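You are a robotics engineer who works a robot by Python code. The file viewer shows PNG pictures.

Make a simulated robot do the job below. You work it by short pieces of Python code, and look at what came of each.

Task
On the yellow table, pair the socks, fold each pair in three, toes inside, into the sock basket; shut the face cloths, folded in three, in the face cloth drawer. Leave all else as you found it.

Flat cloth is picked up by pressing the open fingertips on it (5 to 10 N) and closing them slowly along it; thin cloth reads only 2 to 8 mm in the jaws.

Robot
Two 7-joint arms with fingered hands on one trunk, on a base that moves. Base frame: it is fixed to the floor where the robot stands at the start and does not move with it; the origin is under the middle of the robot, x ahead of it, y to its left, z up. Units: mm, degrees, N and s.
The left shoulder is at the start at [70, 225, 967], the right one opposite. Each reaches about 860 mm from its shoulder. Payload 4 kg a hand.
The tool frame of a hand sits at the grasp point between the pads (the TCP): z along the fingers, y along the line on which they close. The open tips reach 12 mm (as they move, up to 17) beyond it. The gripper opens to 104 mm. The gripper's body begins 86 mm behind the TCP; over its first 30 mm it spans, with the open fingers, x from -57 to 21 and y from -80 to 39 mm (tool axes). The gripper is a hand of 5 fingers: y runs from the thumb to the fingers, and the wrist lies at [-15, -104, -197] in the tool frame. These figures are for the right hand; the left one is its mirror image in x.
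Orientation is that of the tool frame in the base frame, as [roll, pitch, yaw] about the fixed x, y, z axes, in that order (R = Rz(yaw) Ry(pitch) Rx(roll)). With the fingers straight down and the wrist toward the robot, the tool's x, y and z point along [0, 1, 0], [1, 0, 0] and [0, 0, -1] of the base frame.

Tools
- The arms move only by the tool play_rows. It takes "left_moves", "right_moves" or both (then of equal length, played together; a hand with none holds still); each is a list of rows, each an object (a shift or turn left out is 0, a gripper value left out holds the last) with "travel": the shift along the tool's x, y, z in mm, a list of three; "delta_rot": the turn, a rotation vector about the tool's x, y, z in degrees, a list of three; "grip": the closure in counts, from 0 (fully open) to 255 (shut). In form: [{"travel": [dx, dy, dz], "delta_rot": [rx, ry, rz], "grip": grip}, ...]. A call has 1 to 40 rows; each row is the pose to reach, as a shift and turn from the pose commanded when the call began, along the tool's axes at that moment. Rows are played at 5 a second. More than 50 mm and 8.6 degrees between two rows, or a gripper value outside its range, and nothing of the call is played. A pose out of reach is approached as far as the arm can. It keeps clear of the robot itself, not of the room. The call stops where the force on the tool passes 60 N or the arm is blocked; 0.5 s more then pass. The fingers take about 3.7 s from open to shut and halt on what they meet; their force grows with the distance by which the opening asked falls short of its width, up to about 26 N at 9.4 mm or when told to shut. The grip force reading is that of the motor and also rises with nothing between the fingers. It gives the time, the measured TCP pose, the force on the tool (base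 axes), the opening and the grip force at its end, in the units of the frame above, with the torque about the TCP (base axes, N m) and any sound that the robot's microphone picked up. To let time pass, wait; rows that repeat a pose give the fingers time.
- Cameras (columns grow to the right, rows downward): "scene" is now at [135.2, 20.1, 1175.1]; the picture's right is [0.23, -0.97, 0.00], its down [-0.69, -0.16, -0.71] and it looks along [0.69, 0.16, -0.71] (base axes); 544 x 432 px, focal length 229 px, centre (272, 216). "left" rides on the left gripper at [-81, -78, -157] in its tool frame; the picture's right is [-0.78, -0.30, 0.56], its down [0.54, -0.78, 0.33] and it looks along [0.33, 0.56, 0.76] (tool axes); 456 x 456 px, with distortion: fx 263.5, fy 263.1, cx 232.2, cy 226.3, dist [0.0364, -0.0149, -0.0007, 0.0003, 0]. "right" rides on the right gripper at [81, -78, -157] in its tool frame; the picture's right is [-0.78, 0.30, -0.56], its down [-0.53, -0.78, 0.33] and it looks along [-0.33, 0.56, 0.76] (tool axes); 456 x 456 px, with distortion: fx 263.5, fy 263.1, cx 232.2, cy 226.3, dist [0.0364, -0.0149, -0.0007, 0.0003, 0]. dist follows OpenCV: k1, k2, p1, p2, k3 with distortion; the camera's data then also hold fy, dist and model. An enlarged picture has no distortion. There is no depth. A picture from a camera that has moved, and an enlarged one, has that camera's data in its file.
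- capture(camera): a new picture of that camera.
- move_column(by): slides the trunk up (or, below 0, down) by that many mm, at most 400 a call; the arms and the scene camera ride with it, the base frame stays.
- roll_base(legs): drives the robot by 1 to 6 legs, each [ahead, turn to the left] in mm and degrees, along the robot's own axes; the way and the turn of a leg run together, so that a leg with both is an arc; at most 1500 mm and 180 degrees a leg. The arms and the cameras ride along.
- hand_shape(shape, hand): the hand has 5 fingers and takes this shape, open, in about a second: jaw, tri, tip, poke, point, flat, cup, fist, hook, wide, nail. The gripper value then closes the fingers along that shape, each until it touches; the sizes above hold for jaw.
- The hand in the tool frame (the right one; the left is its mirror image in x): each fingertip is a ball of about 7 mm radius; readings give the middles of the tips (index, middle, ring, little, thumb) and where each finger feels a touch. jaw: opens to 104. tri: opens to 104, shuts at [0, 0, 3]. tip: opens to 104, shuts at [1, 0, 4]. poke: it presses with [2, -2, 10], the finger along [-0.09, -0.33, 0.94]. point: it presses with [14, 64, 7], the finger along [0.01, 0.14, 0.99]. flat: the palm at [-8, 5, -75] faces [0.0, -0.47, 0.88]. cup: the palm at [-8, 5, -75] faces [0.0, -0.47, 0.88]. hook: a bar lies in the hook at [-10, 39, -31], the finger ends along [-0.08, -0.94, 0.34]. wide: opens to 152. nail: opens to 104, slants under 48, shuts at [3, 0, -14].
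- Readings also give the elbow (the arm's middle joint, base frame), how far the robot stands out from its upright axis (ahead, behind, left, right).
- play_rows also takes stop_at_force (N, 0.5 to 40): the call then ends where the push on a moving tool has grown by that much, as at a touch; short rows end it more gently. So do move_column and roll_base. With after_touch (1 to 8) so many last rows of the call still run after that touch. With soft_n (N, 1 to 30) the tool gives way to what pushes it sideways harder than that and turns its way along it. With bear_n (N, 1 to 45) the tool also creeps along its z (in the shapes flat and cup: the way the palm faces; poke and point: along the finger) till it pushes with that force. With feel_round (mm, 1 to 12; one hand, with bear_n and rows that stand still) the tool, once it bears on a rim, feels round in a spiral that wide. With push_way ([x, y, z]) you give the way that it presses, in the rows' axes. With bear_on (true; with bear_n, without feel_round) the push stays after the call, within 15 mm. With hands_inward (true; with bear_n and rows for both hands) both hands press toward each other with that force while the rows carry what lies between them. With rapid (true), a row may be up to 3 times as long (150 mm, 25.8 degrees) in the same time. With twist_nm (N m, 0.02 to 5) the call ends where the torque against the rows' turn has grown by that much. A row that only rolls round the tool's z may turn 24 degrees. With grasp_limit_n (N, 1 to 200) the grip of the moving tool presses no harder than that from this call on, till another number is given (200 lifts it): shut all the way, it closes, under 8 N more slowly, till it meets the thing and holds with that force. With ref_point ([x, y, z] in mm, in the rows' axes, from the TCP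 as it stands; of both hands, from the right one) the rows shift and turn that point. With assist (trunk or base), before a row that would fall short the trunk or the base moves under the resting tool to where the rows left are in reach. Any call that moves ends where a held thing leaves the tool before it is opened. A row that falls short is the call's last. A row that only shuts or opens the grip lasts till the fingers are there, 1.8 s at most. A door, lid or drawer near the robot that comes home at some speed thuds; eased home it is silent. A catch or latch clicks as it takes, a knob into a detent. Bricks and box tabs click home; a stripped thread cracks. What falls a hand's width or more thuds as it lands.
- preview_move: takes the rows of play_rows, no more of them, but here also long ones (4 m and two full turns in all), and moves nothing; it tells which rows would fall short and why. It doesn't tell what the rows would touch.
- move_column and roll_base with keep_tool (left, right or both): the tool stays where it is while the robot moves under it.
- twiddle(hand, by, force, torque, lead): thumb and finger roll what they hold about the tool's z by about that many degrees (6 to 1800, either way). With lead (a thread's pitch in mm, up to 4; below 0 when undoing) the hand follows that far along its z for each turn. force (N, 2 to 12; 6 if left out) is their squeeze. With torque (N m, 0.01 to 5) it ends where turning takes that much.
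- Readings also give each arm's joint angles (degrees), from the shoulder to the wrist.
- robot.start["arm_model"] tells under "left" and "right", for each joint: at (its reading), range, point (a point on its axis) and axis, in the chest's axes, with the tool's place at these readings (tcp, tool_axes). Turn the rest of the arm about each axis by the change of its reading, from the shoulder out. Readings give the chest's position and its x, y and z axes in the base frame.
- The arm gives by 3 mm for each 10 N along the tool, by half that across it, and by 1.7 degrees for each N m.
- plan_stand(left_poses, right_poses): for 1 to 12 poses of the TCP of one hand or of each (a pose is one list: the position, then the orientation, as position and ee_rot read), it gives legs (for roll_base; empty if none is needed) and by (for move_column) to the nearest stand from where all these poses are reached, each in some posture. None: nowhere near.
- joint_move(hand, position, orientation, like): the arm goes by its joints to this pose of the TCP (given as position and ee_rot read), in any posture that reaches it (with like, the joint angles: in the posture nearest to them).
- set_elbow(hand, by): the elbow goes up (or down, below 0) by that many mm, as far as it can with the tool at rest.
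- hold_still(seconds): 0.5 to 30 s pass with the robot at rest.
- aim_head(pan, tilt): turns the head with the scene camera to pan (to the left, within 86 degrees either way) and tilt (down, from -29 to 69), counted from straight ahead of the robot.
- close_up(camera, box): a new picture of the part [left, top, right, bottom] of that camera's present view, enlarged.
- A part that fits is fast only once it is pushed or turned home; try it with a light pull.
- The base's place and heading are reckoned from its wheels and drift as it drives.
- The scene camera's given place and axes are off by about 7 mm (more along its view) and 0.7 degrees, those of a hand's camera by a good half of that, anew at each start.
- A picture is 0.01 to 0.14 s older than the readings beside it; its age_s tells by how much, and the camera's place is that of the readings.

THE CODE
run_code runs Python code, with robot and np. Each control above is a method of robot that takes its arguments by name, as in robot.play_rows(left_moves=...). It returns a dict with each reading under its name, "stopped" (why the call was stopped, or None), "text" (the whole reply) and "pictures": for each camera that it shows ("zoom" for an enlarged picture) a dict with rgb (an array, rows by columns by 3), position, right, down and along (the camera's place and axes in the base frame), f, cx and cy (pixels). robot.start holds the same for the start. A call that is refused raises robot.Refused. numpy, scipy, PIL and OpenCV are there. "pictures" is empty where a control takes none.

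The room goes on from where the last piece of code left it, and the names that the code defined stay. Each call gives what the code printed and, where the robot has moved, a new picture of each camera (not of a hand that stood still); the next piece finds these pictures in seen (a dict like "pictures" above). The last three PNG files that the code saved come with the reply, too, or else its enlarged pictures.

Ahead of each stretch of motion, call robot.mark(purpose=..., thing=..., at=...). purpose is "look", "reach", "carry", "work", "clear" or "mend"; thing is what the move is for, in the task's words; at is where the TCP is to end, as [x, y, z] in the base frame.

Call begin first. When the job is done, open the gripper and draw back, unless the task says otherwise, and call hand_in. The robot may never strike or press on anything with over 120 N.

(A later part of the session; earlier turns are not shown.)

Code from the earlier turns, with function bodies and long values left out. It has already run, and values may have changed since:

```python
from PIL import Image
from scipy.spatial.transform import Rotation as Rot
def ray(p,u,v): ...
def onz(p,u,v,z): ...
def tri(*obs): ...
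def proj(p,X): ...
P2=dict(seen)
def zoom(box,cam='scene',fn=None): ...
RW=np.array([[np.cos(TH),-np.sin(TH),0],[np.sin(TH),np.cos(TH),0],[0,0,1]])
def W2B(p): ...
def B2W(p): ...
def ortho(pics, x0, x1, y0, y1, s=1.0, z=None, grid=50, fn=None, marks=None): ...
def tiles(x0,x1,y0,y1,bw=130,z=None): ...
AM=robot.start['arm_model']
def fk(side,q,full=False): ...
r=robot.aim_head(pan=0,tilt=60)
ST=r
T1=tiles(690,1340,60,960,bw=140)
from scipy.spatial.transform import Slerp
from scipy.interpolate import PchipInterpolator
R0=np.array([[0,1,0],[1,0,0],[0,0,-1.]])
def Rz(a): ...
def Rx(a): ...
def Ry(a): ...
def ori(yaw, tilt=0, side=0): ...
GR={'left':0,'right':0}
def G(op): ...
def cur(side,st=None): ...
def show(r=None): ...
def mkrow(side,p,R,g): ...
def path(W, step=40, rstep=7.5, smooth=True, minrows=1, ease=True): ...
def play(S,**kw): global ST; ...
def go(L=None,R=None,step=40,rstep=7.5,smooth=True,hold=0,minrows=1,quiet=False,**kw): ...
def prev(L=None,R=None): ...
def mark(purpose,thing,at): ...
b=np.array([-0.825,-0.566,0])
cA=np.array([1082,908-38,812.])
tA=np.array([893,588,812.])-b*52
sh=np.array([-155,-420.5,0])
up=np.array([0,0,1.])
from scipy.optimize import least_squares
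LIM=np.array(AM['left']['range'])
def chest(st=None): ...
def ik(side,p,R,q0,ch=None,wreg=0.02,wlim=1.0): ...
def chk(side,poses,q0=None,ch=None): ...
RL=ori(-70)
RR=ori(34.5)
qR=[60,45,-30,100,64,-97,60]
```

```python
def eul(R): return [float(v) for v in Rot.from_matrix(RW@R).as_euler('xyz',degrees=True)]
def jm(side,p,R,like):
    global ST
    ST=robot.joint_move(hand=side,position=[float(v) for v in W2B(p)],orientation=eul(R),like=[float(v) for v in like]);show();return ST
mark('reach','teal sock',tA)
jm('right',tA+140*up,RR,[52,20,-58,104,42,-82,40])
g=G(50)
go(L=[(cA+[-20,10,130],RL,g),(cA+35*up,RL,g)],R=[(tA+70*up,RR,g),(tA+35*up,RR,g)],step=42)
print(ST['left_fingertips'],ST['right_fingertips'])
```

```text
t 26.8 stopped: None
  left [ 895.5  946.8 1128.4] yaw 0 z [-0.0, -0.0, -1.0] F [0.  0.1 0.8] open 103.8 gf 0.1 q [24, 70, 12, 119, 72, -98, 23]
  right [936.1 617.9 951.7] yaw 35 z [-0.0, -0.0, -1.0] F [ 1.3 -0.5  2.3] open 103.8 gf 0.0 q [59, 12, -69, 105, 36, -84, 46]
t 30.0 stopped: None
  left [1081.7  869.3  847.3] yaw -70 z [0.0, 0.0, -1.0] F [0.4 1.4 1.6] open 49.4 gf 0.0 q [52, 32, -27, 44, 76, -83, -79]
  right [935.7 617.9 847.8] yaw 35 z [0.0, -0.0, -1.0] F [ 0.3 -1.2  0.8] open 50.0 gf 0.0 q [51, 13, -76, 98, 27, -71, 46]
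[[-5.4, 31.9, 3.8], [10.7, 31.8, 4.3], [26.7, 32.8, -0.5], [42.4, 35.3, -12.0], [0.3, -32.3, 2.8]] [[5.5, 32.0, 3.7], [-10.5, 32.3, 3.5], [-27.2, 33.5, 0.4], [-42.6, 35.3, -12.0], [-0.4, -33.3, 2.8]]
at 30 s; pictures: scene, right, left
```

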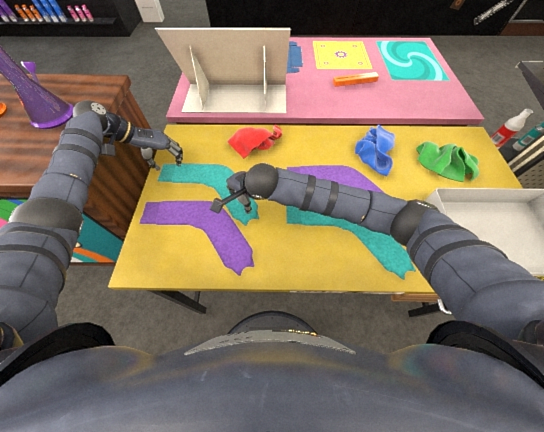

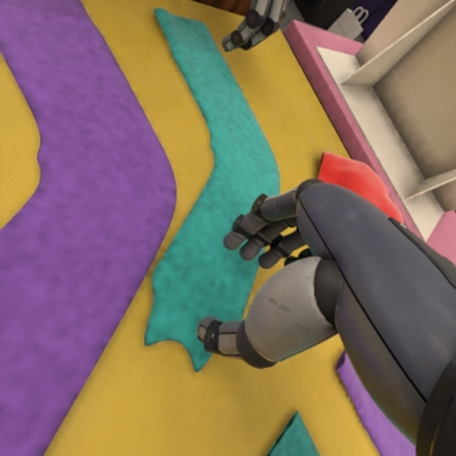

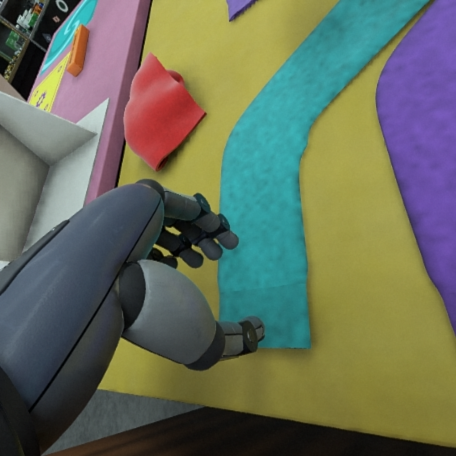

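```python
def tips(side,st=None):
    st=st or ST;p,R=cur(side,st);return p+np.array(st[side+'_fingertips'])@R.T
H=dict(seen)
for z in (800,808,812):
    print(z,'cuff near corner L',B2W(onz(H['left'],311,348,z)),'R',B2W(onz(H['right'],155,9,z)),'toe tips',B2W(onz(H['right'],146,345,z)),B2W(onz(H['right'],197,372,z)))
X,e=tri((H['left'],311,348),(H['right'],155,9));print(B2W(X),e)
X,e=tri((H['left'],206,114),(H['right'],322,152));print('red corner',B2W(X),e)
ortho(H['left'],1000,1170,780,960,s=3,grid=20,fn='a.png',marks=tips('left'))
ortho(H['right'],850,1020,540,720,s=3,grid=20,fn='b.png',marks=tips('right'))
for s in ('left','right'): print(proj(H[s],W2B(tips(s)))[0].round().tolist(),proj(H['scene'],W2B(tips(s)))[0].round(1).tolist())
```

```text
800 cuff near corner L [1048.3  917.2  800. ] R [1052.1  919.4  800. ] toe tips [877.4 602.4 800. ] [900.7 563.6 800. ]
808 cuff near corner L [1045.5  917.1  808. ] R [1043.2  908.4  808. ] toe tips [875.4 603.9 808. ] [897.8 566.6 808. ]
812 cuff near corner L [1044.2  917.   812. ] R [1038.8  903.   812. ] toe tips [874.4 604.6 812. ] [896.3 568.1 812. ]
[1048.6  916.7  802. ] [1.1, 1.1]
red corner [1123.4  682.9  849. ] [8.6, 8.6]
[[231.0, 238.0], [216.0, 248.0], [197.0, 255.0], [173.0, 259.0], [251.0, 320.0]] [[177.7, 163.9], [177.0, 160.6], [176.1, 156.0], [174.9, 150.0], [157.1, 167.5]]
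[[234.0, 237.0], [250.0, 247.0], [268.0, 255.0], [292.0, 259.0], [213.0, 320.0]] [[234.7, 196.8], [239.4, 194.2], [243.9, 190.7], [247.6, 185.5], [247.8, 211.2]]
at 30 s; pictures: a.png, b.png
```

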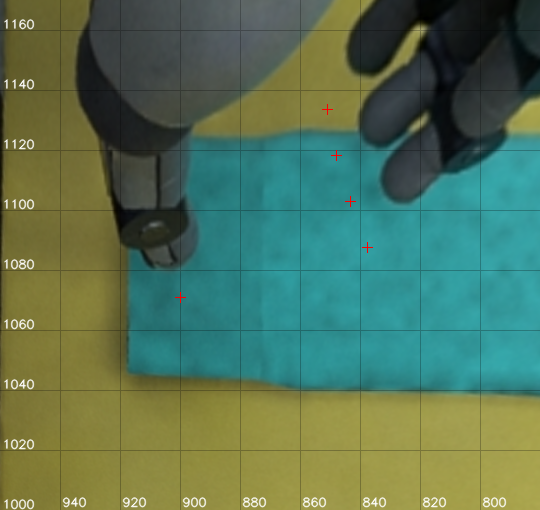

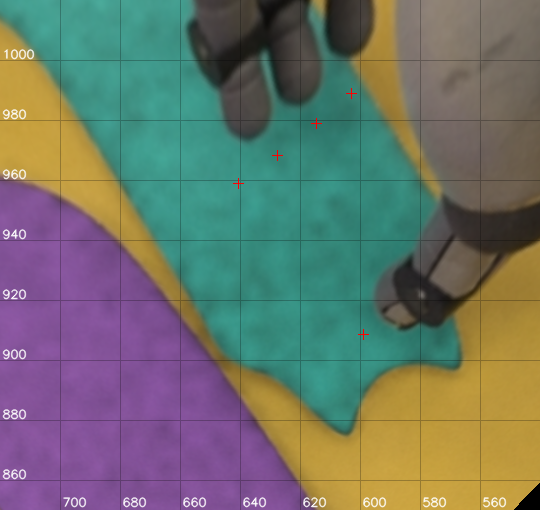

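```python
cA=np.array([1080,877,812.]);tA=np.array([934,616,812.])
def press(sides,n=7,rows=6,**kw):
    S={s:[(*cur(s),GR[s])]*rows for s in sides}
    r=play(S,bear_n=n,**kw);show(r);return r
def close(sides,n=7,to=255,dg=12,hold=3,**kw):
    k=max(int(np.ceil(abs(to-GR[s])/dg)) for s in sides)
    S={s:[(*cur(s),g) for g in list(np.linspace(GR[s],to,k+1)[1:])+[to]*hold] for s in sides}
    if n: kw['bear_n']=n
    r=play(S,**kw);show(r);return r
go(L=[(cA+11*up,RL,g)],R=[(tA+11*up,RR,g)],step=15,quiet=True)
r=press(['left','right']);print(r['text'])
```

```text
t 33.4 stopped: None
  left [1084.5  866.7  827.3] yaw -71 z [0.03, 0.01, -1.0] F [1.3 0.2 0.2] open 49.4 gf 0.0 q [54, 29, -27, 35, 76, -80, -87]
  right [932.7 613.8 813.3] yaw 34 z [0.01, 0.01, -1.0] F [0.1 0.1 4.5] open 50.1 gf 0.1 q [48, 12, -77, 94, 23, -66, 46]
clock: 33.4
left_position: [730.9, 1180.3, 827.3]
left_ee_rot: [179.8, -1.6, 38.9]
left_ft_force: [1.2, 0.6, 0.2]
left_mean force: [0.71, 0.28, 0.72]
left_wrist_torque: [-0.19, 0.09, -0.12]
left_opening: 49.4
left_grasp_force: 0.0
left_shape: jaw
left_fingertips: [[-5.4, 31.9, 3.8], [10.7, 31.8, 4.3], [26.7, 32.8, -0.5], [42.4, 35.3, -12.0], [0.3, -32.3, 2.8]]
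left_joint angles: [53.7, 29.4, -26.7, 35.1, 76.2, -80.0, -86.6]
left_elbow: [415.0, 1112.0, 1059.0]
right_position: [672.8, 891.1, 813.3]
right_ee_rot: [179.3, -0.2, 143.8]
right_ft_force: [0.1, 0.1, 4.5]
right_mean force: [-0.51, -0.1, 1.96]
right_wrist_torque: [0.16, 0.04, 0.16]
right_opening: 50.1
right_grasp_force: 0.1
right_shape: jaw
right_fingertips: [[5.5, 32.0, 3.7], [-10.8, 32.6, 3.6], [-27.2, 33.5, 0.4], [-42.6, 35.3, -12.0], [-0.4, -33.3, 2.8]]
right_joint angles: [47.5, 12.5, -77.1, 93.8, 23.1, -66.3, 45.8]
right_elbow: [637.0, 494.0, 1000.0]
left joints allow a turn about the tool's z of: [10.0, -190.0]
right joints allow a turn about the tool's z of: [70.0, -130.0]
the left wrist leant on something, up to 44 N
trunk travel left (down, up): [-712.0, 228.0]
robot x, y, heading: [245.8, 647.1, 20.3]
stands out: [700.0, 270.0, 500.0, 350.0]
chest position: [244.7, 636.6, 1216.7]
chest axes: [[0.9397, 0.3418, 0.0055], [-0.3419, 0.9397, 0.0082], [-0.0024, -0.0096, 1.0]]
head pan, tilt: [-0.1, 60.0]
hardest press of base, trunk or arm so far: 43 N
at 33 s; hardest press of base, trunk or arm so far: 43 N; pictures: scene, right, left
```

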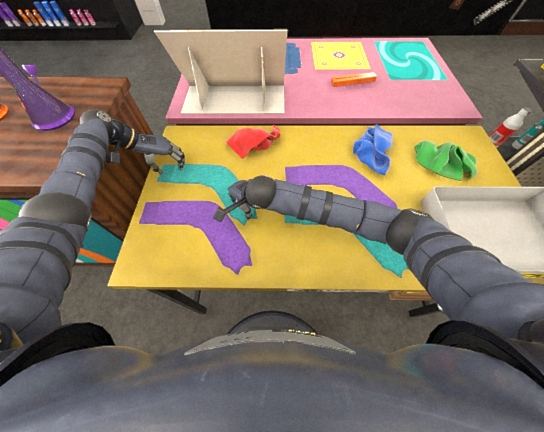

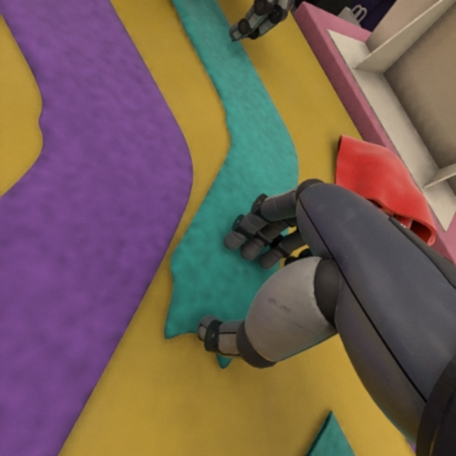

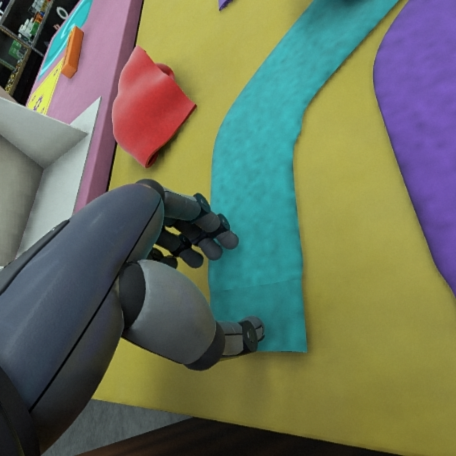

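```python
mark('mend','left wrist off the counter',[1075,850,865])
pl,Rl=cur('left')
go(L=[(np.array([1075,850,865.]),ori(-50),g)],step=20)
print(ST['text'][-420:])
Pscene22=T1[0]
Image.fromarray(Pscene22['rgb'][40:280,0:200]).resize((800,960),Image.BICUBIC).save('a.png')
Image.fromarray(P2['scene']['rgb'][60:300,0:200]).resize((800,960),Image.BICUBIC).save('b.png')
zoom([20,70,200,213],fn='c.png')
```

```text
t 35.5 stopped: None
  left [1072.   861.4  848.4] yaw -50 z [-0.02, -0.01, -1.0] F [ 0.7 -0.6  0.2] open 49.4 gf 0.1 q [42, 36, -24, 63, 72, -74, -52]
  right [935.6 620.9 813. ] yaw 34 z [0.0, 0.01, -1.0] F [-0.6  0.1  8.8] open 50.8 gf 0.0 q [48, 12, -77, 94, 23, -66, 46]
bout the tool's z of: [40.0, -180.0]
the left wrist leant on something, up to 43 N
trunk travel left (down, up): [-712.0, 228.0]
robot x, y, heading: [245.8, 647.1, 20.3]
stands out: [700.0, 270.0, 490.0, 340.0]
chest position: [246.7, 647.1, 1216.6]
chest axes: [[0.9396, 0.3423, 0.0006], [-0.3423, 0.9396, -0.0001], [-0.0006, -0.0001, 1.0]]
head pan, tilt: [-0.1, 60.0]
hardest press of base, trunk or arm so far: 43 N
at 35 s; hardest press of base, trunk or arm so far: 43 N; pictures: scene, right, left, a.png, b.png, c.png
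```

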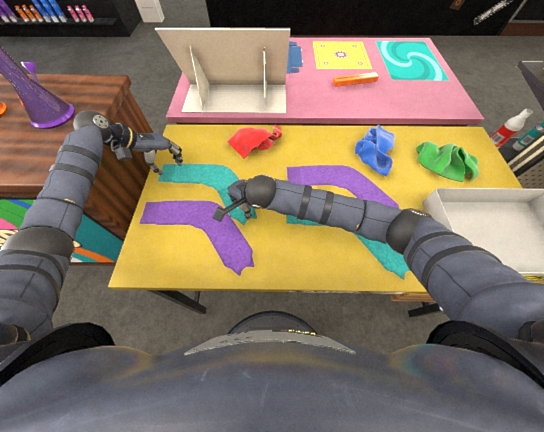

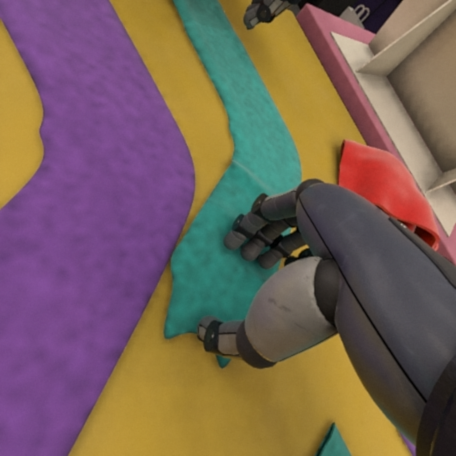

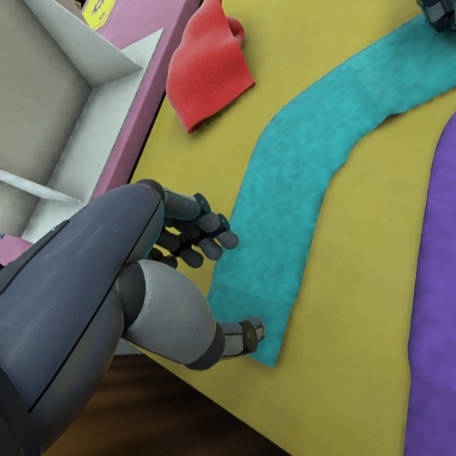

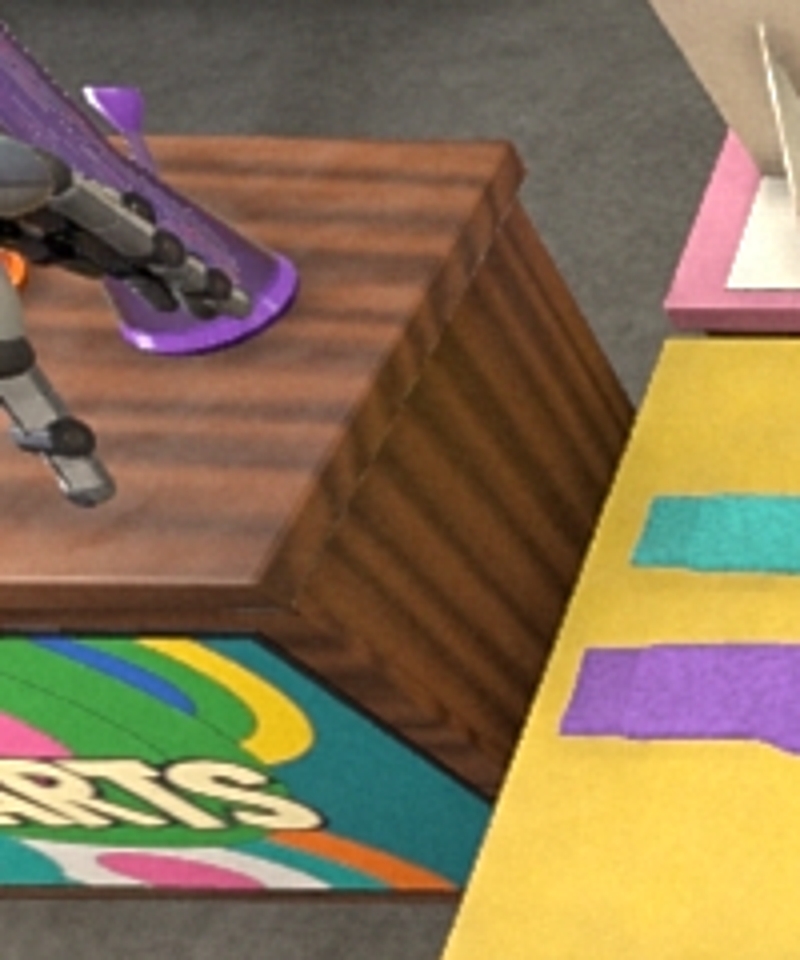

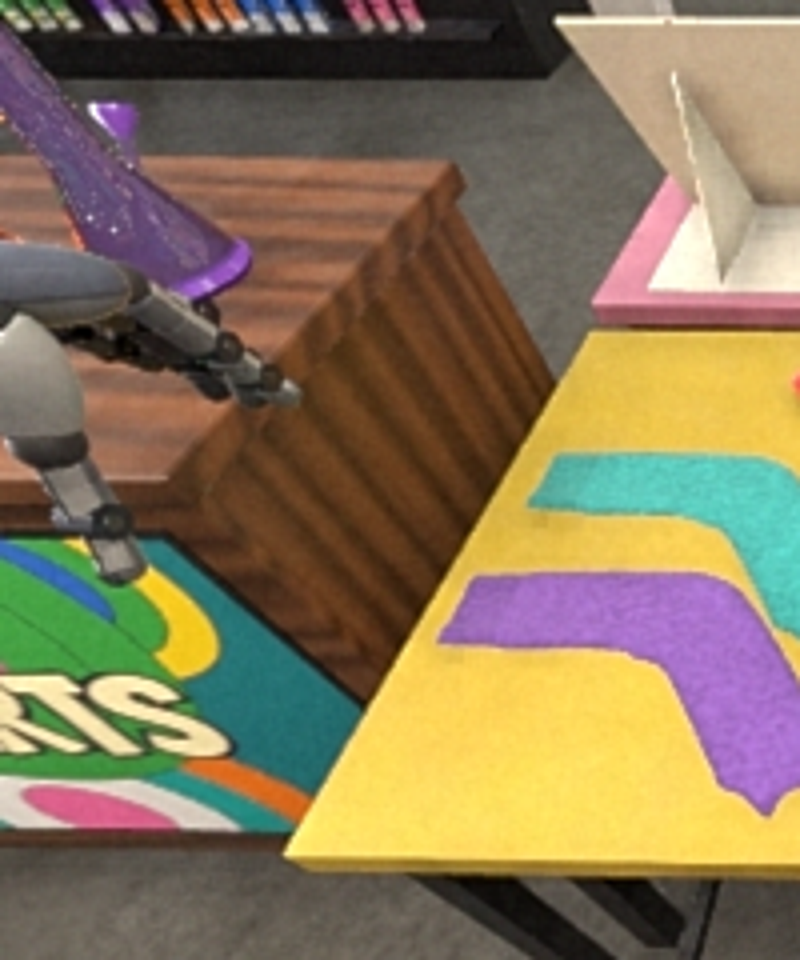

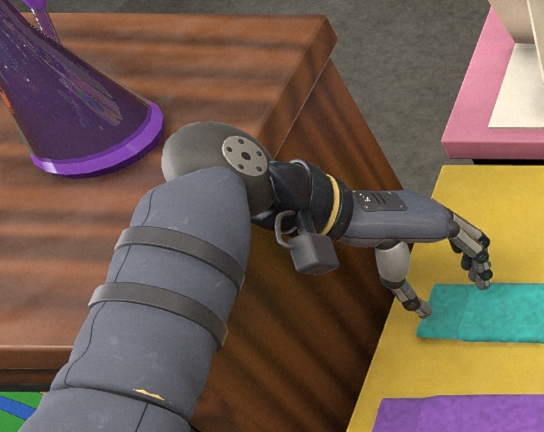

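```python
for n,a,b_ in (('near',(258/4,40+583/4),(165/4,60+480/4)),('far',(512/4,40+142/4),(453/4,60+161/4))):
    X,e=tri((Pscene22,*a),(P2['scene'],*b_));print(n,B2W(X),e)
X,e=tri((Pscene22,258/4,40+583/4),(P2['scene'],165/4,60+480/4),(P2['left'],165,262));print(B2W(X),e)
for z in (960,980,1000): print(z,B2W(onz(Pscene22,258/4,40+583/4,z)),B2W(onz(Pscene22,512/4,40+142/4,z)),B2W(onz(P2['scene'],165/4,60+480/4,z)),B2W(onz(P2['scene'],453/4,60+161/4,z)))
c,Rc=chest()
print(fk('left',ST['left_joint angles'],True)[2]@Rc.T+c)
print(fk('left',[53.7, 29.4, -26.7, 35.1, 76.2, -80.0, -86.6],True)[2]@Rc.T+c+[0,-8,4])
for yw in (0,-20,-30,-40,-50):
    chk('left',[(cA,ori(yw))])
    q=ik('left',cA,ori(yw),np.array(ST['left_joint angles']))[0]
    print('  wrist',fk('left',q,True)[2][5]@Rc.T+c)
```

```text
near [886.  994.4 991.7] [2.6, 2.6]
far [1356.5 1011.1  978.5] [2.8, 2.8]
[ 862.9  948.4 1027.2] [9.2, 9.1, 15.6]
960 [ 908.6 1032.7  960. ] [1385.7 1031.8  960. ] [ 920.9 1038.2  960. ] [1400.6 1038.9  960. ]
980 [ 893.4 1010.   980. ] [1349.  1009.1  980. ] [ 899.7 1009.   980. ] [1358.3 1009.6  980. ]
1000 [ 878.2  987.3 1000. ] [1312.3  986.5 1000. ] [ 878.5  979.7 1000. ] [1316.   980.3 1000. ]
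[[ 518.1  682.2 1216.7]
 [ 517.6  752.2 1216.7]
 [ 570.5  811.1 1157.1]
 [ 710.5  942.1 1026.7]
 [ 810.8  954.9 1022.8]
 [1020.3  953.4 1045.8]
 [1040.7  927.6 1001.8]]
[[ 518.1  674.2 1220.7]
 [ 517.6  744.2 1220.7]
 [ 586.9  793.3 1169.7]
 [ 762.6  900.1 1062.5]
 [ 856.2  930.4 1038.7]
 [1062.7  969.1 1021.4]
 [1074.7  937.7  977.9]]
left [1080.  877.  812.] q [ 27  28 -12  78  28 -65   5] err 0.0 margin 50 elbow [668. 904. 965.]
  wrist [ 975.6  892.  1009.2]
left [1080.  877.  812.] q [ 32  34 -18  72  50 -61 -19] err 0.0 margin 54 elbow [677. 934. 991.]
  wrist [ 987.   926.8 1009.2]
left [1080.  877.  812.] q [ 35  36 -21  67  60 -62 -32] err 0.0 margin 53 elbow [ 686.  940. 1003.]
  wrist [ 997.   942.2 1009.2]
left [1080.  877.  812.] q [ 38  35 -23  61  67 -65 -46] err 0.0 margin 50 elbow [ 699.  939. 1013.]
  wrist [1009.6  955.6 1009.2]
left [1080.  877.  812.] q [ 42  34 -24  54  72 -69 -60] err 0.0 margin 46 elbow [ 716.  933. 1023.]
  wrist [1024.3  966.6 1009.2]
at 35 s; hardest press of base, trunk or arm so far: 43 N; pictures: none, as the robot has not moved
```

```python
ZT=801.
RL=ori(-10);cA=np.array([1084,886,813.])
mark('reach','teal sock',cA)
go(L=[(np.array([1082,872,842.]),ori(-25),G(46)),(cA+12*up,RL,G(46)),(cA+4*up,RL,G(46))],step=15)
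print(B2W(ST['left_elbow']))
r=press(['left'],rows=8)
```

```text
t 37.4 stopped: None
  left [1083.1  886.6  817.1] yaw -10 z [-0.01, 0.01, -1.0] F [-1.5  0.2  1.4] open 47.0 gf 0.0 q [32, 36, -22, 74, 43, -60, -3]
  right [936.  621.  813.2] yaw 34 z [0.01, 0.01, -1.0] F [ 0.3 -0.4  9.3] open 50.4 gf 0.1 q [48, 13, -77, 94, 23, -66, 46]
[675.2 942.1 996. ]
t 39.5 stopped: None
  left [1084.9  886.5  813.1] yaw -10 z [0.01, 0.01, -1.0] F [-0.3  1.4  9.6] open 45.6 gf 0.1 q [32, 36, -22, 74, 43, -58, -4]
  right [935.9 620.5 813.3] yaw 34 z [0.01, 0.01, -1.0] F [ 1.1 -0.5  8.5] open 50.5 gf 0.2 q [48, 13, -77, 94, 23, -66, 46]
at 39 s; hardest press of base, trunk or arm so far: 43 N; pictures: scene, left
```

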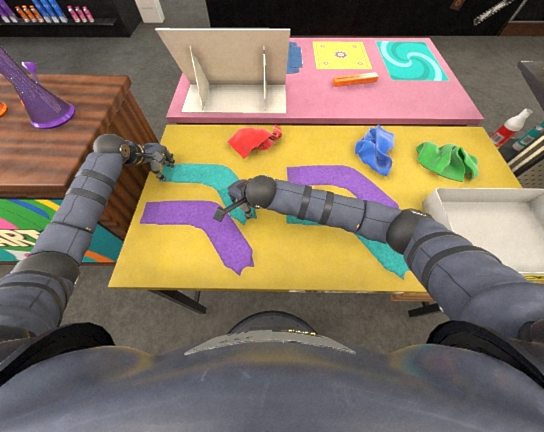

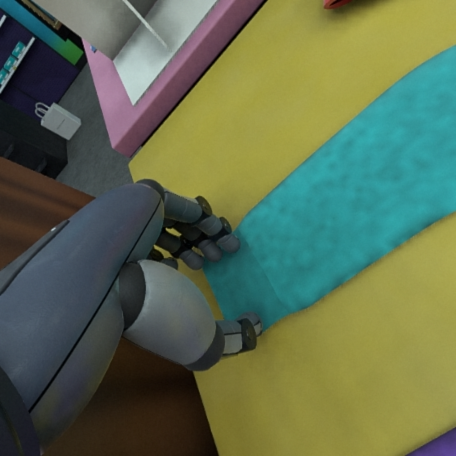

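```python
r=close(['left','right'],n=7,dg=10,hold=3)
print(r['text'])
zoom([150,190,330,370],'left','a.png');zoom([130,190,310,370],'right','b.png')
```

```text
t 44.6 stopped: None
  left [1084.9  887.1  812.4] yaw -10 z [0.0, 0.0, -1.0] F [0.3 1.2 8.4] open 6.1 gf 26.3 q [32, 36, -22, 73, 43, -58, -4]
  right [935.7 620.2 812.9] yaw 34 z [0.0, 0.01, -1.0] F [ 1.3 -0.2  6.4] open 8.5 gf 26.3 q [48, 12, -77, 94, 23, -66, 46]
clock: 44.6
left_position: [724.5, 1199.6, 812.4]
left_ee_rot: [179.8, -0.3, 99.9]
left_ft_force: [-0.1, 1.2, 8.4]
left_mean force: [1.27, -0.14, 6.87]
left_wrist_torque: [-0.26, -0.09, 0.01]
left_opening: 6.1
left_grasp_force: 26.3
left_shape: jaw
left_fingertips: [[-7.8, 11.4, 2.3], [11.0, 9.0, 3.0], [26.6, 5.9, -0.5], [43.0, 6.3, -11.8], [-3.2, -3.6, 0.8]]
left_joint angles: [31.6, 35.8, -21.6, 73.4, 43.2, -58.3, -3.9]
left_elbow: [321.0, 1112.0, 995.0]
right_position: [673.4, 898.1, 812.9]
right_ee_rot: [179.6, -0.1, 144.0]
right_ft_force: [1.3, 0.3, 6.4]
right_mean force: [0.68, -0.2, 6.93]
right_wrist_torque: [0.1, 0.13, 0.08]
right_opening: 8.5
right_grasp_force: 26.3
right_shape: jaw
right_fingertips: [[6.3, 12.2, 2.8], [-10.7, 11.5, 2.7], [-26.5, 8.0, -0.2], [-41.9, 9.4, -12.8], [1.3, -1.7, -0.2]]
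right_joint angles: [47.5, 12.5, -76.8, 94.1, 23.2, -66.5, 45.7]
right_elbow: [637.0, 494.0, 1000.0]
left joints allow a turn about the tool's z of: [60.0, -120.0]
right joints allow a turn about the tool's z of: [70.0, -130.0]
trunk travel left (down, up): [-712.0, 228.0]
robot x, y, heading: [245.8, 647.1, 20.3]
stands out: [690.0, 270.0, 490.0, 340.0]
chest position: [246.1, 646.3, 1216.6]
chest axes: [[0.9395, 0.3426, 0.0014], [-0.3426, 0.9395, 0.0004], [-0.0012, -0.0008, 1.0]]
head pan, tilt: [-0.1, 60.0]
hardest press of base, trunk or arm so far: 43 N
at 45 s; hardest press of base, trunk or arm so far: 43 N; pictures: scene, right, left, a.png, b.png
```

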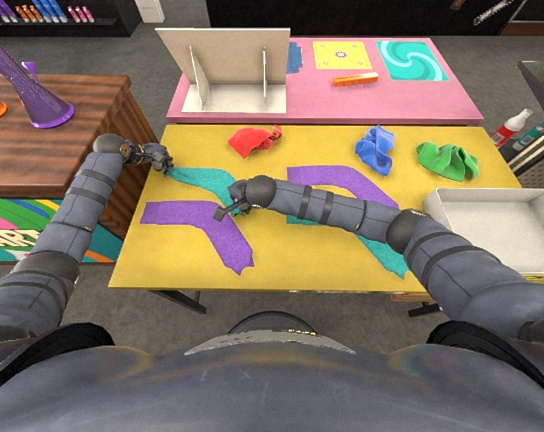

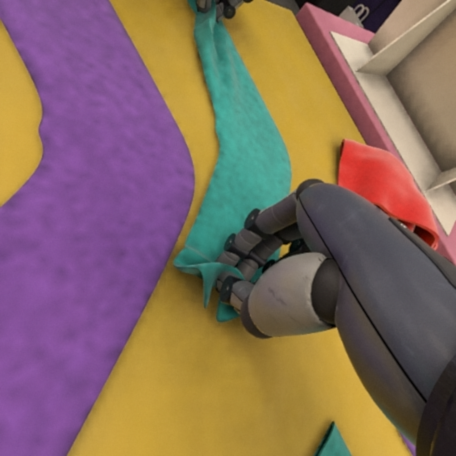

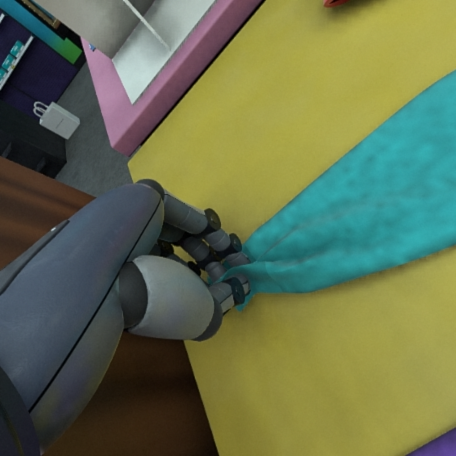

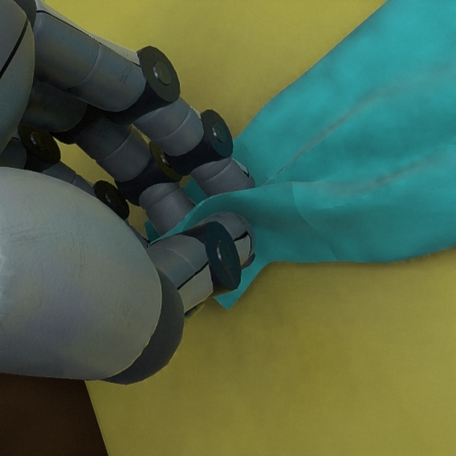

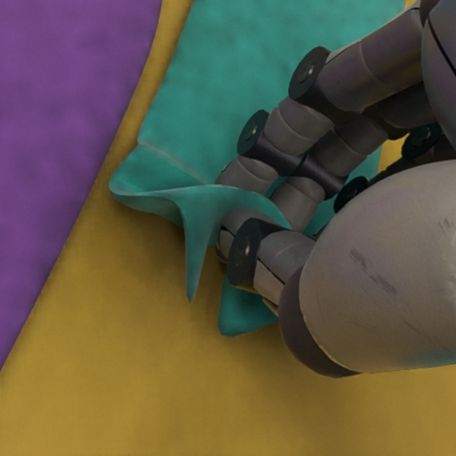

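```python
pL0,_=cur('left');pR0,_=cur('right')
perp=np.array([0.873,-0.487,0]);sh=np.array([-157,-425,0.])
tL=pL0+sh;tR=np.array([933,614,813.])+sh-b*16
tR[2]=tL[2]=818
mark('carry','teal sock',tR)
offs=[(15*perp+60*up,0),(45*perp+150*up,0.0),(60*perp+185*up,.25),(80*perp+185*up,.8),(85*perp+165*up,1.0)]
go(L=[(pL0+o+(tL-pL0)*f,RL) for o,f in offs],R=[(pR0+o+(tR-pR0)*f,RR) for o,f in offs],step=30,hold=2)
zoom([250,130,450,290],fn='a.png')
```

```text
t 50.3 stopped: None
  left [1000.7  419.5  979.8] yaw -10 z [-0.01, 0.0, -1.0] F [ 0.8 -0.5  1.6] open 0.6 gf 26.5 q [61, -2, -62, 88, 24, -95, 56]
  right [862.3 152.8 982.2] yaw 34 z [-0.01, -0.0, -1.0] F [-0.7 -0.5  1.6] open 8.0 gf 26.2 q [37, 101, -50, 122, 100, -39, -14]
at 50 s; hardest press of base, trunk or arm so far: 43 N; pictures: scene, right, left, a.png
```

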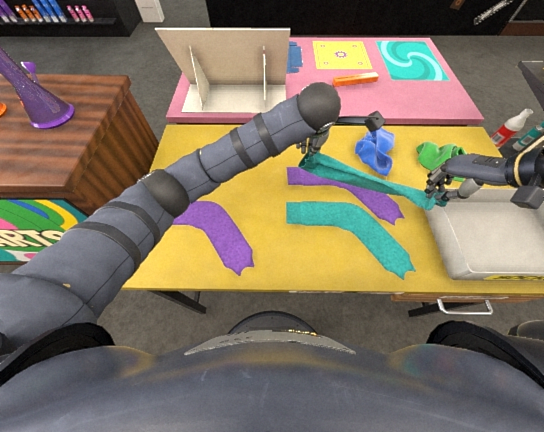

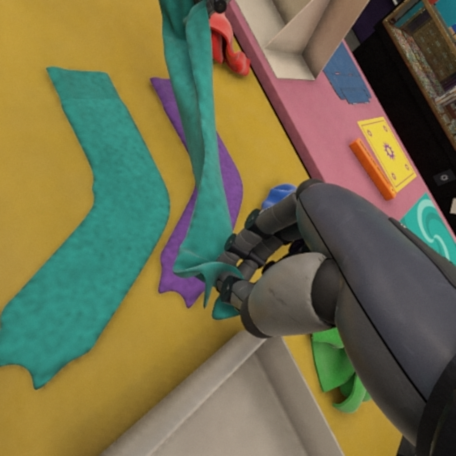

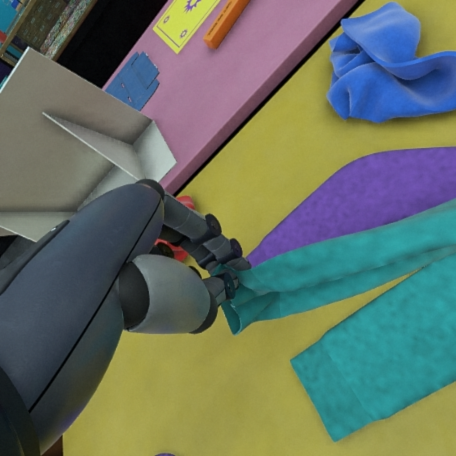

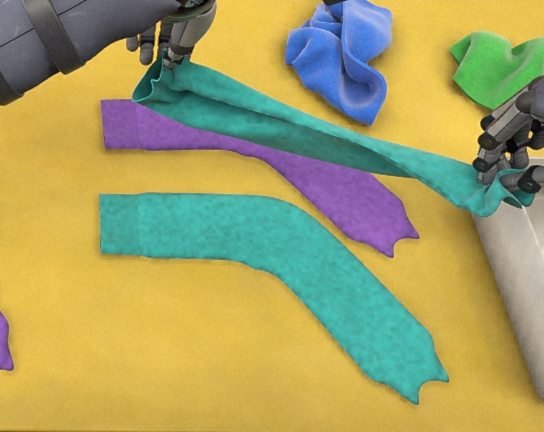

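```python
perp=np.array([0.885,-0.466,0])
offs=[(122,140),(112,112),(80,80),(42,48),(12,20),(0,6)]
go(L=[(tL+a*perp+h*up,RL) for a,h in offs],R=[(tR+a*perp+h*up,RR) for a,h in offs],step=18,hold=2)
T=tiles(700,1130,100,540,bw=150);ortho(T,690,1150,60,560,s=1.8,fn='a.png')
```

```text
t 53.7 stopped: None
  left [928.  461.5 824.1] yaw -10 z [-0.0, 0.0, -1.0] F [-0.8 -1.3  0.5] open 0.6 gf 25.6 q [52, 12, -83, 99, 17, -83, 74]
  right [788.8 198.4 824.6] yaw 35 z [0.0, 0.01, -1.0] F [0.1 0.2 2.8] open 8.0 gf 26.1 q [25, 94, -72, 126, 40, -16, 28]
at 54 s; hardest press of base, trunk or arm so far: 43 N; pictures: scene, right, left, a.png
```

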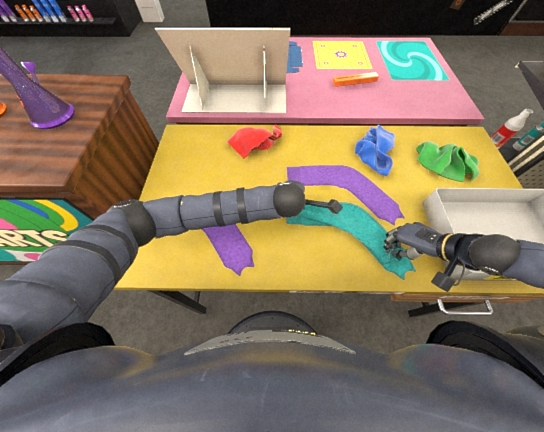

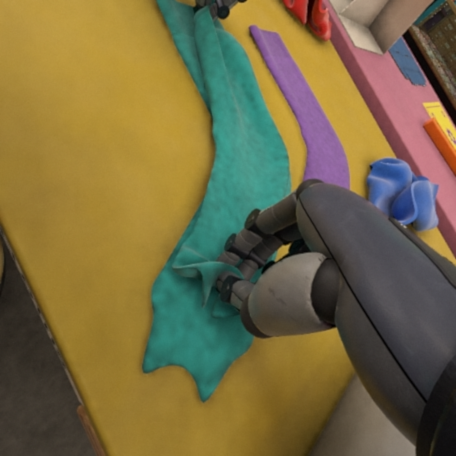

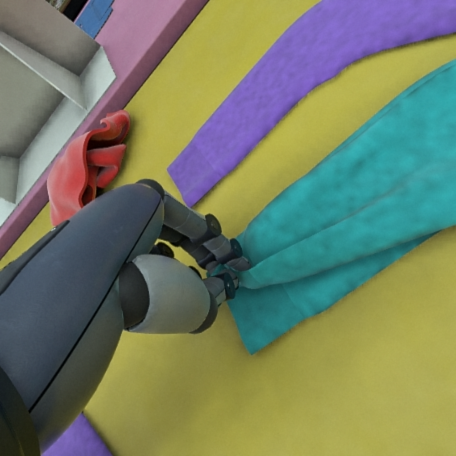

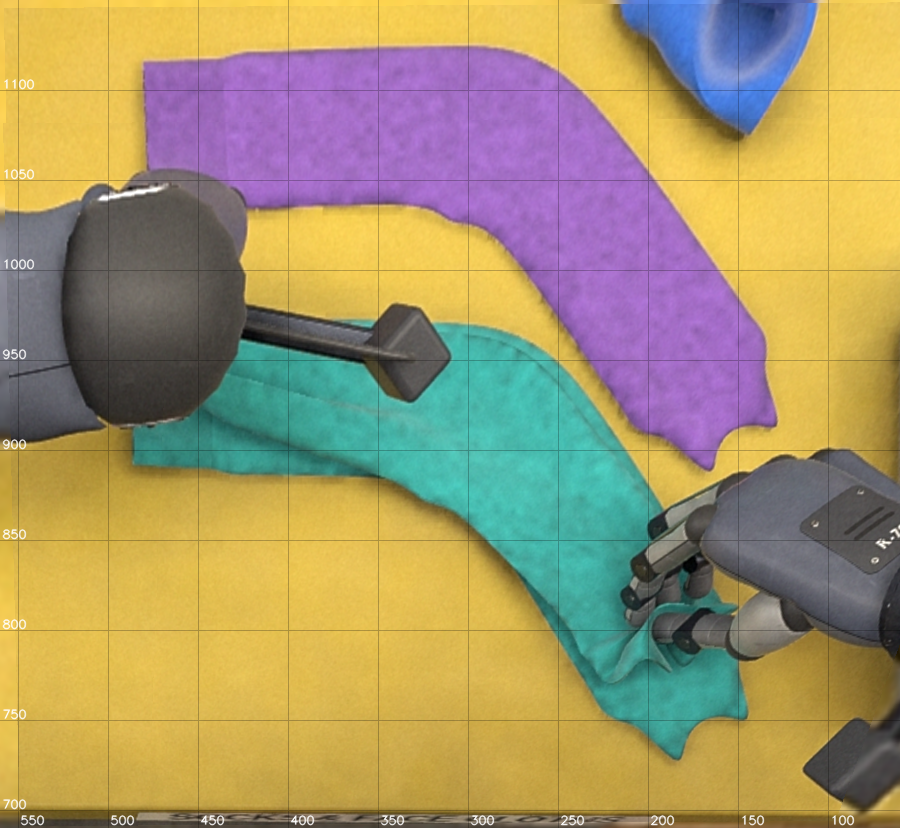

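```python
mark('clear','teal sock',tR+b*20+50*up)
pl,_=cur('left');pr,_=cur('right')
pl[2]=pr[2]=819.5
go(L=[(pl,RL,245),(pl,RL,G(52)),(pl+[0,10,55],RL,G(52))],R=[(pr,RR,235),(pr+b*20,RR,G(52)),(pr+b*20+[0,10,55],RR,G(52))],step=25,smooth=False)
T=tiles(700,1000,100,540,bw=150);ortho(T,690,1150,60,560,s=1.8,fn='a.png')
```

```text
t 57.2 stopped: None
  left [928.4 471.5 874.4] yaw -10 z [0.0, 0.0, -1.0] F [ 0.  -0.2  0.4] open 50.1 gf 0.1 q [56, 13, -80, 105, 22, -89, 74]
  right [772.6 197.8 874.4] yaw 34 z [0.0, -0.0, -1.0] F [0.4 0.8 1.2] open 50.6 gf 0.0 q [25, 103, -69, 134, 45, -16, 27]
at 57 s; hardest press of base, trunk or arm so far: 43 N; pictures: scene, right, left, a.png
```

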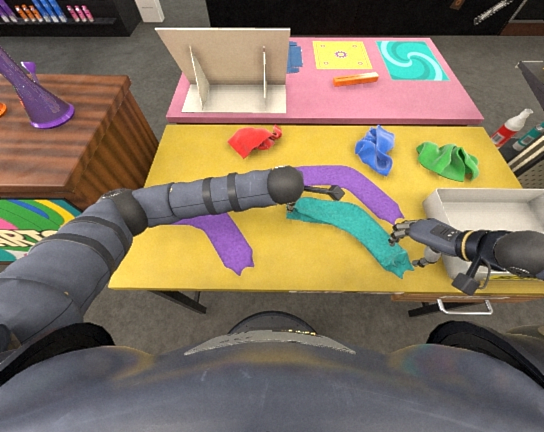

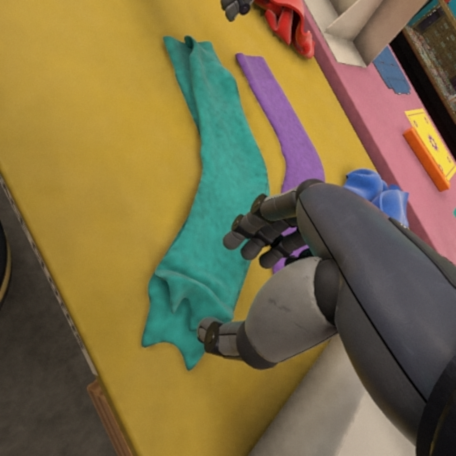

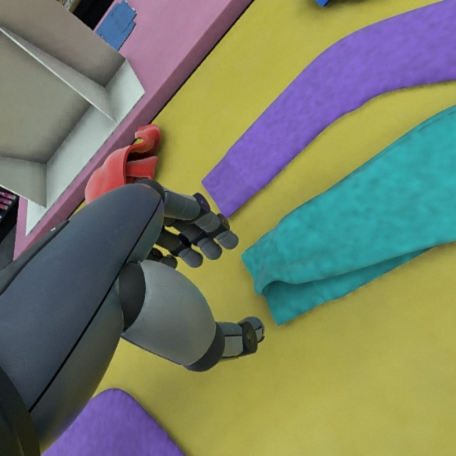

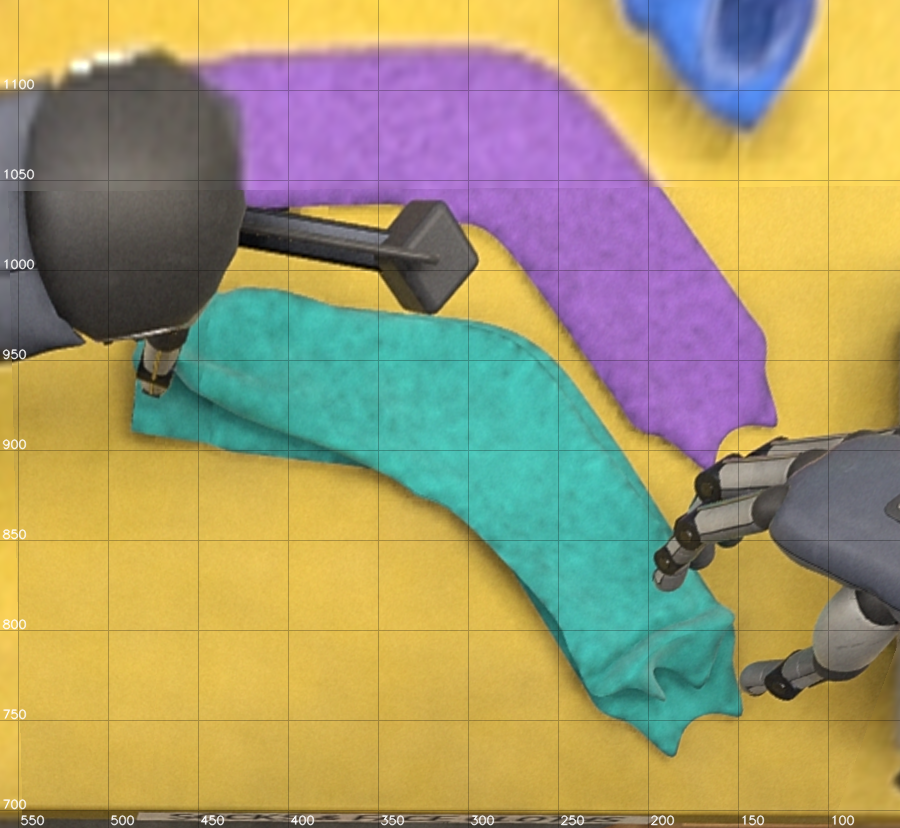

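```python
zoom([210,190,370,350],'left','a.png');zoom([120,230,280,390],'right','b.png');zoom([140,15,240,115],'right','c.png')
```

```text
at 57 s; hardest press of base, trunk or arm so far: 43 N; pictures: a.png, b.png, c.png
```

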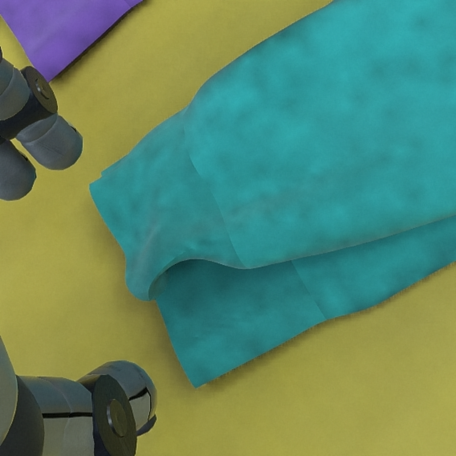

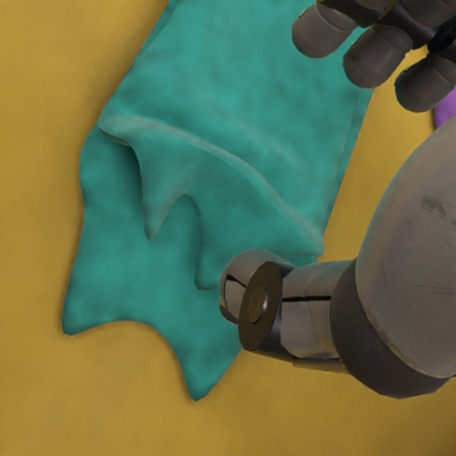

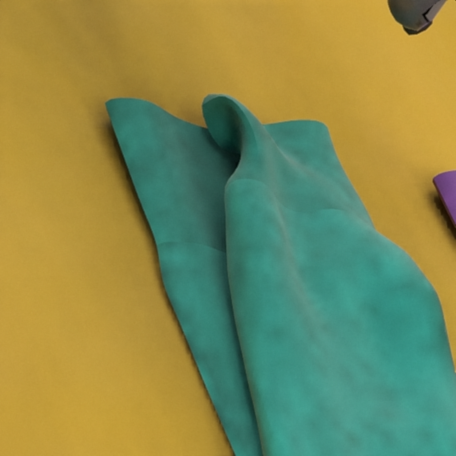

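```python
def cv808(x,y,z=801.,zf=808.,p=Pscene22):
    o=B2W(p['position']);P=np.array([x,y,zf]);return o+(P-o)*(z-o[2])/(zf-o[2])
pts=dict(Acuff=(1043,909),At1=(882,607),At2=(904,569),Bc1=(885,921),Bc2=(963,921),Bt1=(734,613),Bt2=(758,576),Cc1=(1032,478),Cc2=(1110,481),Ct1=(885,170),Ct2=(910,133))
K={k:cv808(*v) for k,v in pts.items()}
for k in K: print(k,K[k])
RL=ori(-22);RR=ori(25)
cB=np.array([914,903,813.]);tB=np.array([766,613,813.])
shc=K['Cc1']-K['Bc1'];sht=K['Ct1']-K['Bt1'];print(shc,sht)
perp=np.array([0.89,-0.455,0])
chk('left',[(cB,RL),(cB+shc+150*perp+170*up,RL),(cB+shc,RL)])
chk('right',[(tB,RR),(tB+sht+150*perp+170*up,RR),(tB+sht,RR)])
prev(L=[(cB+[0,-60,70],RL),(cB,RL),(cB+200*up+70*perp,RL),(cB+shc+150*perp+170*up,RL),(cB+shc,RL)],R=[(tB+[20,-60,70],RR),(tB,RR),(tB+200*up+70*perp,RR),(tB+sht+150*perp+170*up,RR),(tB+sht,RR)])
```

```text
Acuff [1048.5  913.5  801. ]
At1 [885.6 607.9 801. ]
At2 [907.9 569.5 801. ]
Bc1 [888.7 925.6 801. ]
Bc2 [967.6 925.6 801. ]
Bt1 [735.9 614.  801. ]
Bt2 [760.2 576.6 801. ]
Cc1 [1037.4  477.4  801. ]
Cc2 [1116.3  480.4  801. ]
Ct1 [888.7 165.8 801. ]
Ct2 [914.  128.4 801. ]
[ 148.7 -448.2    0. ] [ 152.8 -448.2    0. ]
left [914. 903. 813.] q [ 53  79 -86 105  61 -24  17] err 0.0 margin 39 elbow [ 582. 1072. 1168.]
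left [1196.  387.  983.] q [ 86 -23 -89  11  77 -47  16] err 18.0 margin 0 elbow [ 814.  607. 1194.]
left [1063.  455.  813.] q [ 68   6 -95  67  41 -51  57] err 0.0 margin 29 elbow [ 824.  768. 1093.]
right [766. 613. 813.] q [ 24  11 -79 118  -5 -91  57] err 0.0 margin 24 elbow [660. 258. 920.]
right [1052.   97.  983.] q [ 40  51 -13  80  67 -79 -22] err 0.0 margin 36 elbow [ 675.   50. 1068.]
right [919. 165. 813.] q [ -5  46   2 105  56 -61 -16] err 0.0 margin 39 elbow [524.  65. 986.]
left hand would fall short: row 4 (row 4: the arm is stretched; short by 32.0 mm and 0.0 degrees; another posture of the arm reaches the last pose; with assist the robot looks for a place from which the rows are in reach)
right hand would fall short: row 1 (row 1: joint 4 at its end (1 is at the shoulder); short by 255.0 mm and 7.0 degrees; another posture of the arm reaches the last pose; with assist the robot looks for a place from which the rows are in reach)
left fingertips at the last pose, as now bent (base frame): [[881.0, 777.0, 809.0], [881.0, 794.0, 809.0], [883.0, 810.0, 813.0], [886.0, 826.0, 825.0], [816.0, 786.0, 810.0]]
right fingertips at the last pose, as now bent (base frame): [[829.0, 489.0, 808.0], [842.0, 477.0, 808.0], [854.0, 465.0, 812.0], [865.0, 456.0, 824.0], [786.0, 438.0, 809.0]]
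at 57 s; hardest press of base, trunk or arm so far: 43 N; pictures: scene
```

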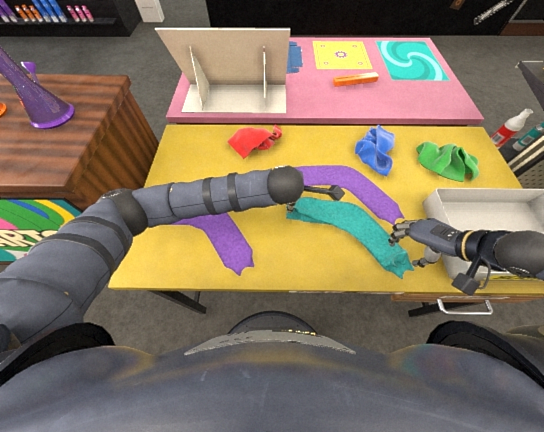

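```python
RL=ori(-20);RR=ori(20)
cB=np.array([915,902,813.]);tB=np.array([768,622,813.])
g=G(38)
WL=[(np.array([925,700,895.]),ori(-15),g),(cB+[0,-25,62],RL,g),(cB+32*up,RL,g)]
WR=[(np.array([900,370,895.]),ori(28),g),(tB+[35,-45,62],RR,g),(tB+32*up,RR,g)]
r=prev(L=WL+[(cB,RL),(cB+200*up+70*perp,RL),(cB+shc+135*perp+160*up,ori(-20,22)),(cB+shc,RL)],R=WR+[(tB,RR),(tB+200*up+70*perp,RR),(tB+sht+135*perp+160*up,RR),(tB+sht,RR)])
if 'fall short' not in r['text']:
    mark('reach','purple sock',tB)
    go(L=WL,R=WR,step=42)
    H=dict(seen) if False else ST['pictures']
    ortho(H['left'],850,1020,820,1000,s=3,grid=20,fn='a.png',marks=tips('left'))
    ortho(H['right'],690,860,540,720,s=3,grid=20,fn='b.png',marks=tips('right'))
    print(B2W(ST['left_elbow']))
```

```text
every row is in reach
left fingertips at the last pose, as now bent (base frame): [[882.0, 778.0, 809.0], [882.0, 795.0, 809.0], [883.0, 811.0, 813.0], [885.0, 827.0, 825.0], [817.0, 784.0, 810.0]]
right fingertips at the last pose, as now bent (base frame): [[830.0, 496.0, 808.0], [842.0, 484.0, 808.0], [852.0, 471.0, 812.0], [864.0, 460.0, 824.0], [783.0, 450.0, 809.0]]
t 61.1 stopped: None
  left [915.5 901.5 844.2] yaw -20 z [0.0, -0.0, -1.0] F [ 0.4  0.4 -1.3] open 39.3 gf 0.1 q [48, 81, -77, 109, 61, -29, 19]
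  right [769.2 621.1 845.1] yaw 20 z [-0.01, -0.0, -1.0] F [-0.1  0.6 -0.3] open 37.8 gf 0.0 q [33, 8, -83, 120, 1, -100, 67]
Traceback (most recent call last):
  File "code23", line 12, in <module>
    ortho(H['left'],850,1020,820,1000,s=3,grid=20,fn='a.png',marks=tips('left'))
          ~^^^^^^^^
KeyError: 'left'
at 61 s; hardest press of base, trunk or arm so far: 43 N; pictures: scene, right, left
```

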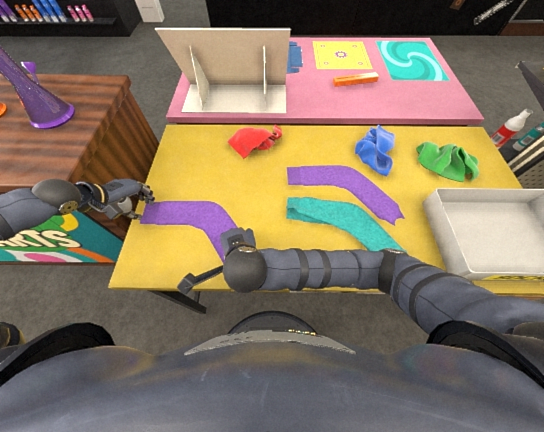

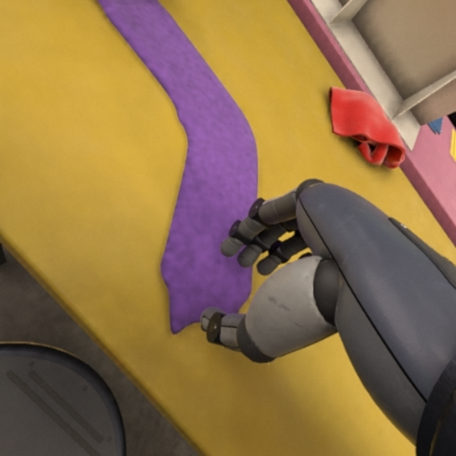

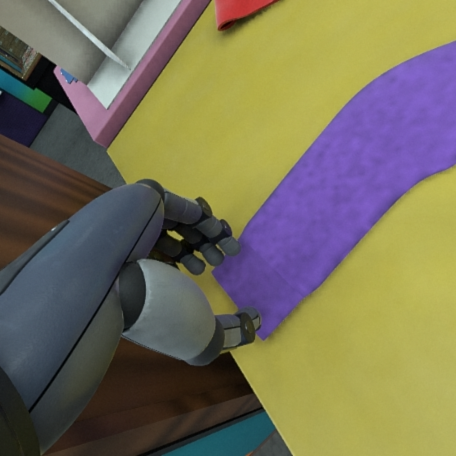

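```python
def cap(c): return robot.capture(camera=c)['pictures'][c]
H=dict(seen)
ortho(H['left'],850,1020,820,1000,s=3,grid=20,fn='a.png',marks=tips('left'))
ortho(H['right'],690,860,540,720,s=3,grid=20,fn='b.png',marks=tips('right'))
c,Rc=chest();print(fk('left',ST['left_joint angles'],True)[2]@Rc.T+c)
```

```text
[[ 518.9  682.2 1217.3]
 [ 518.4  752.2 1217.3]
 [ 528.6  850.3 1207.4]
 [ 570.  1076.1 1174.7]
 [ 655.8 1048.4 1128.7]
 [ 821.6  951.8 1041.6]
 [ 852.9  940.4  997.9]]
at 61 s; hardest press of base, trunk or arm so far: 43 N; pictures: a.png, b.png
```

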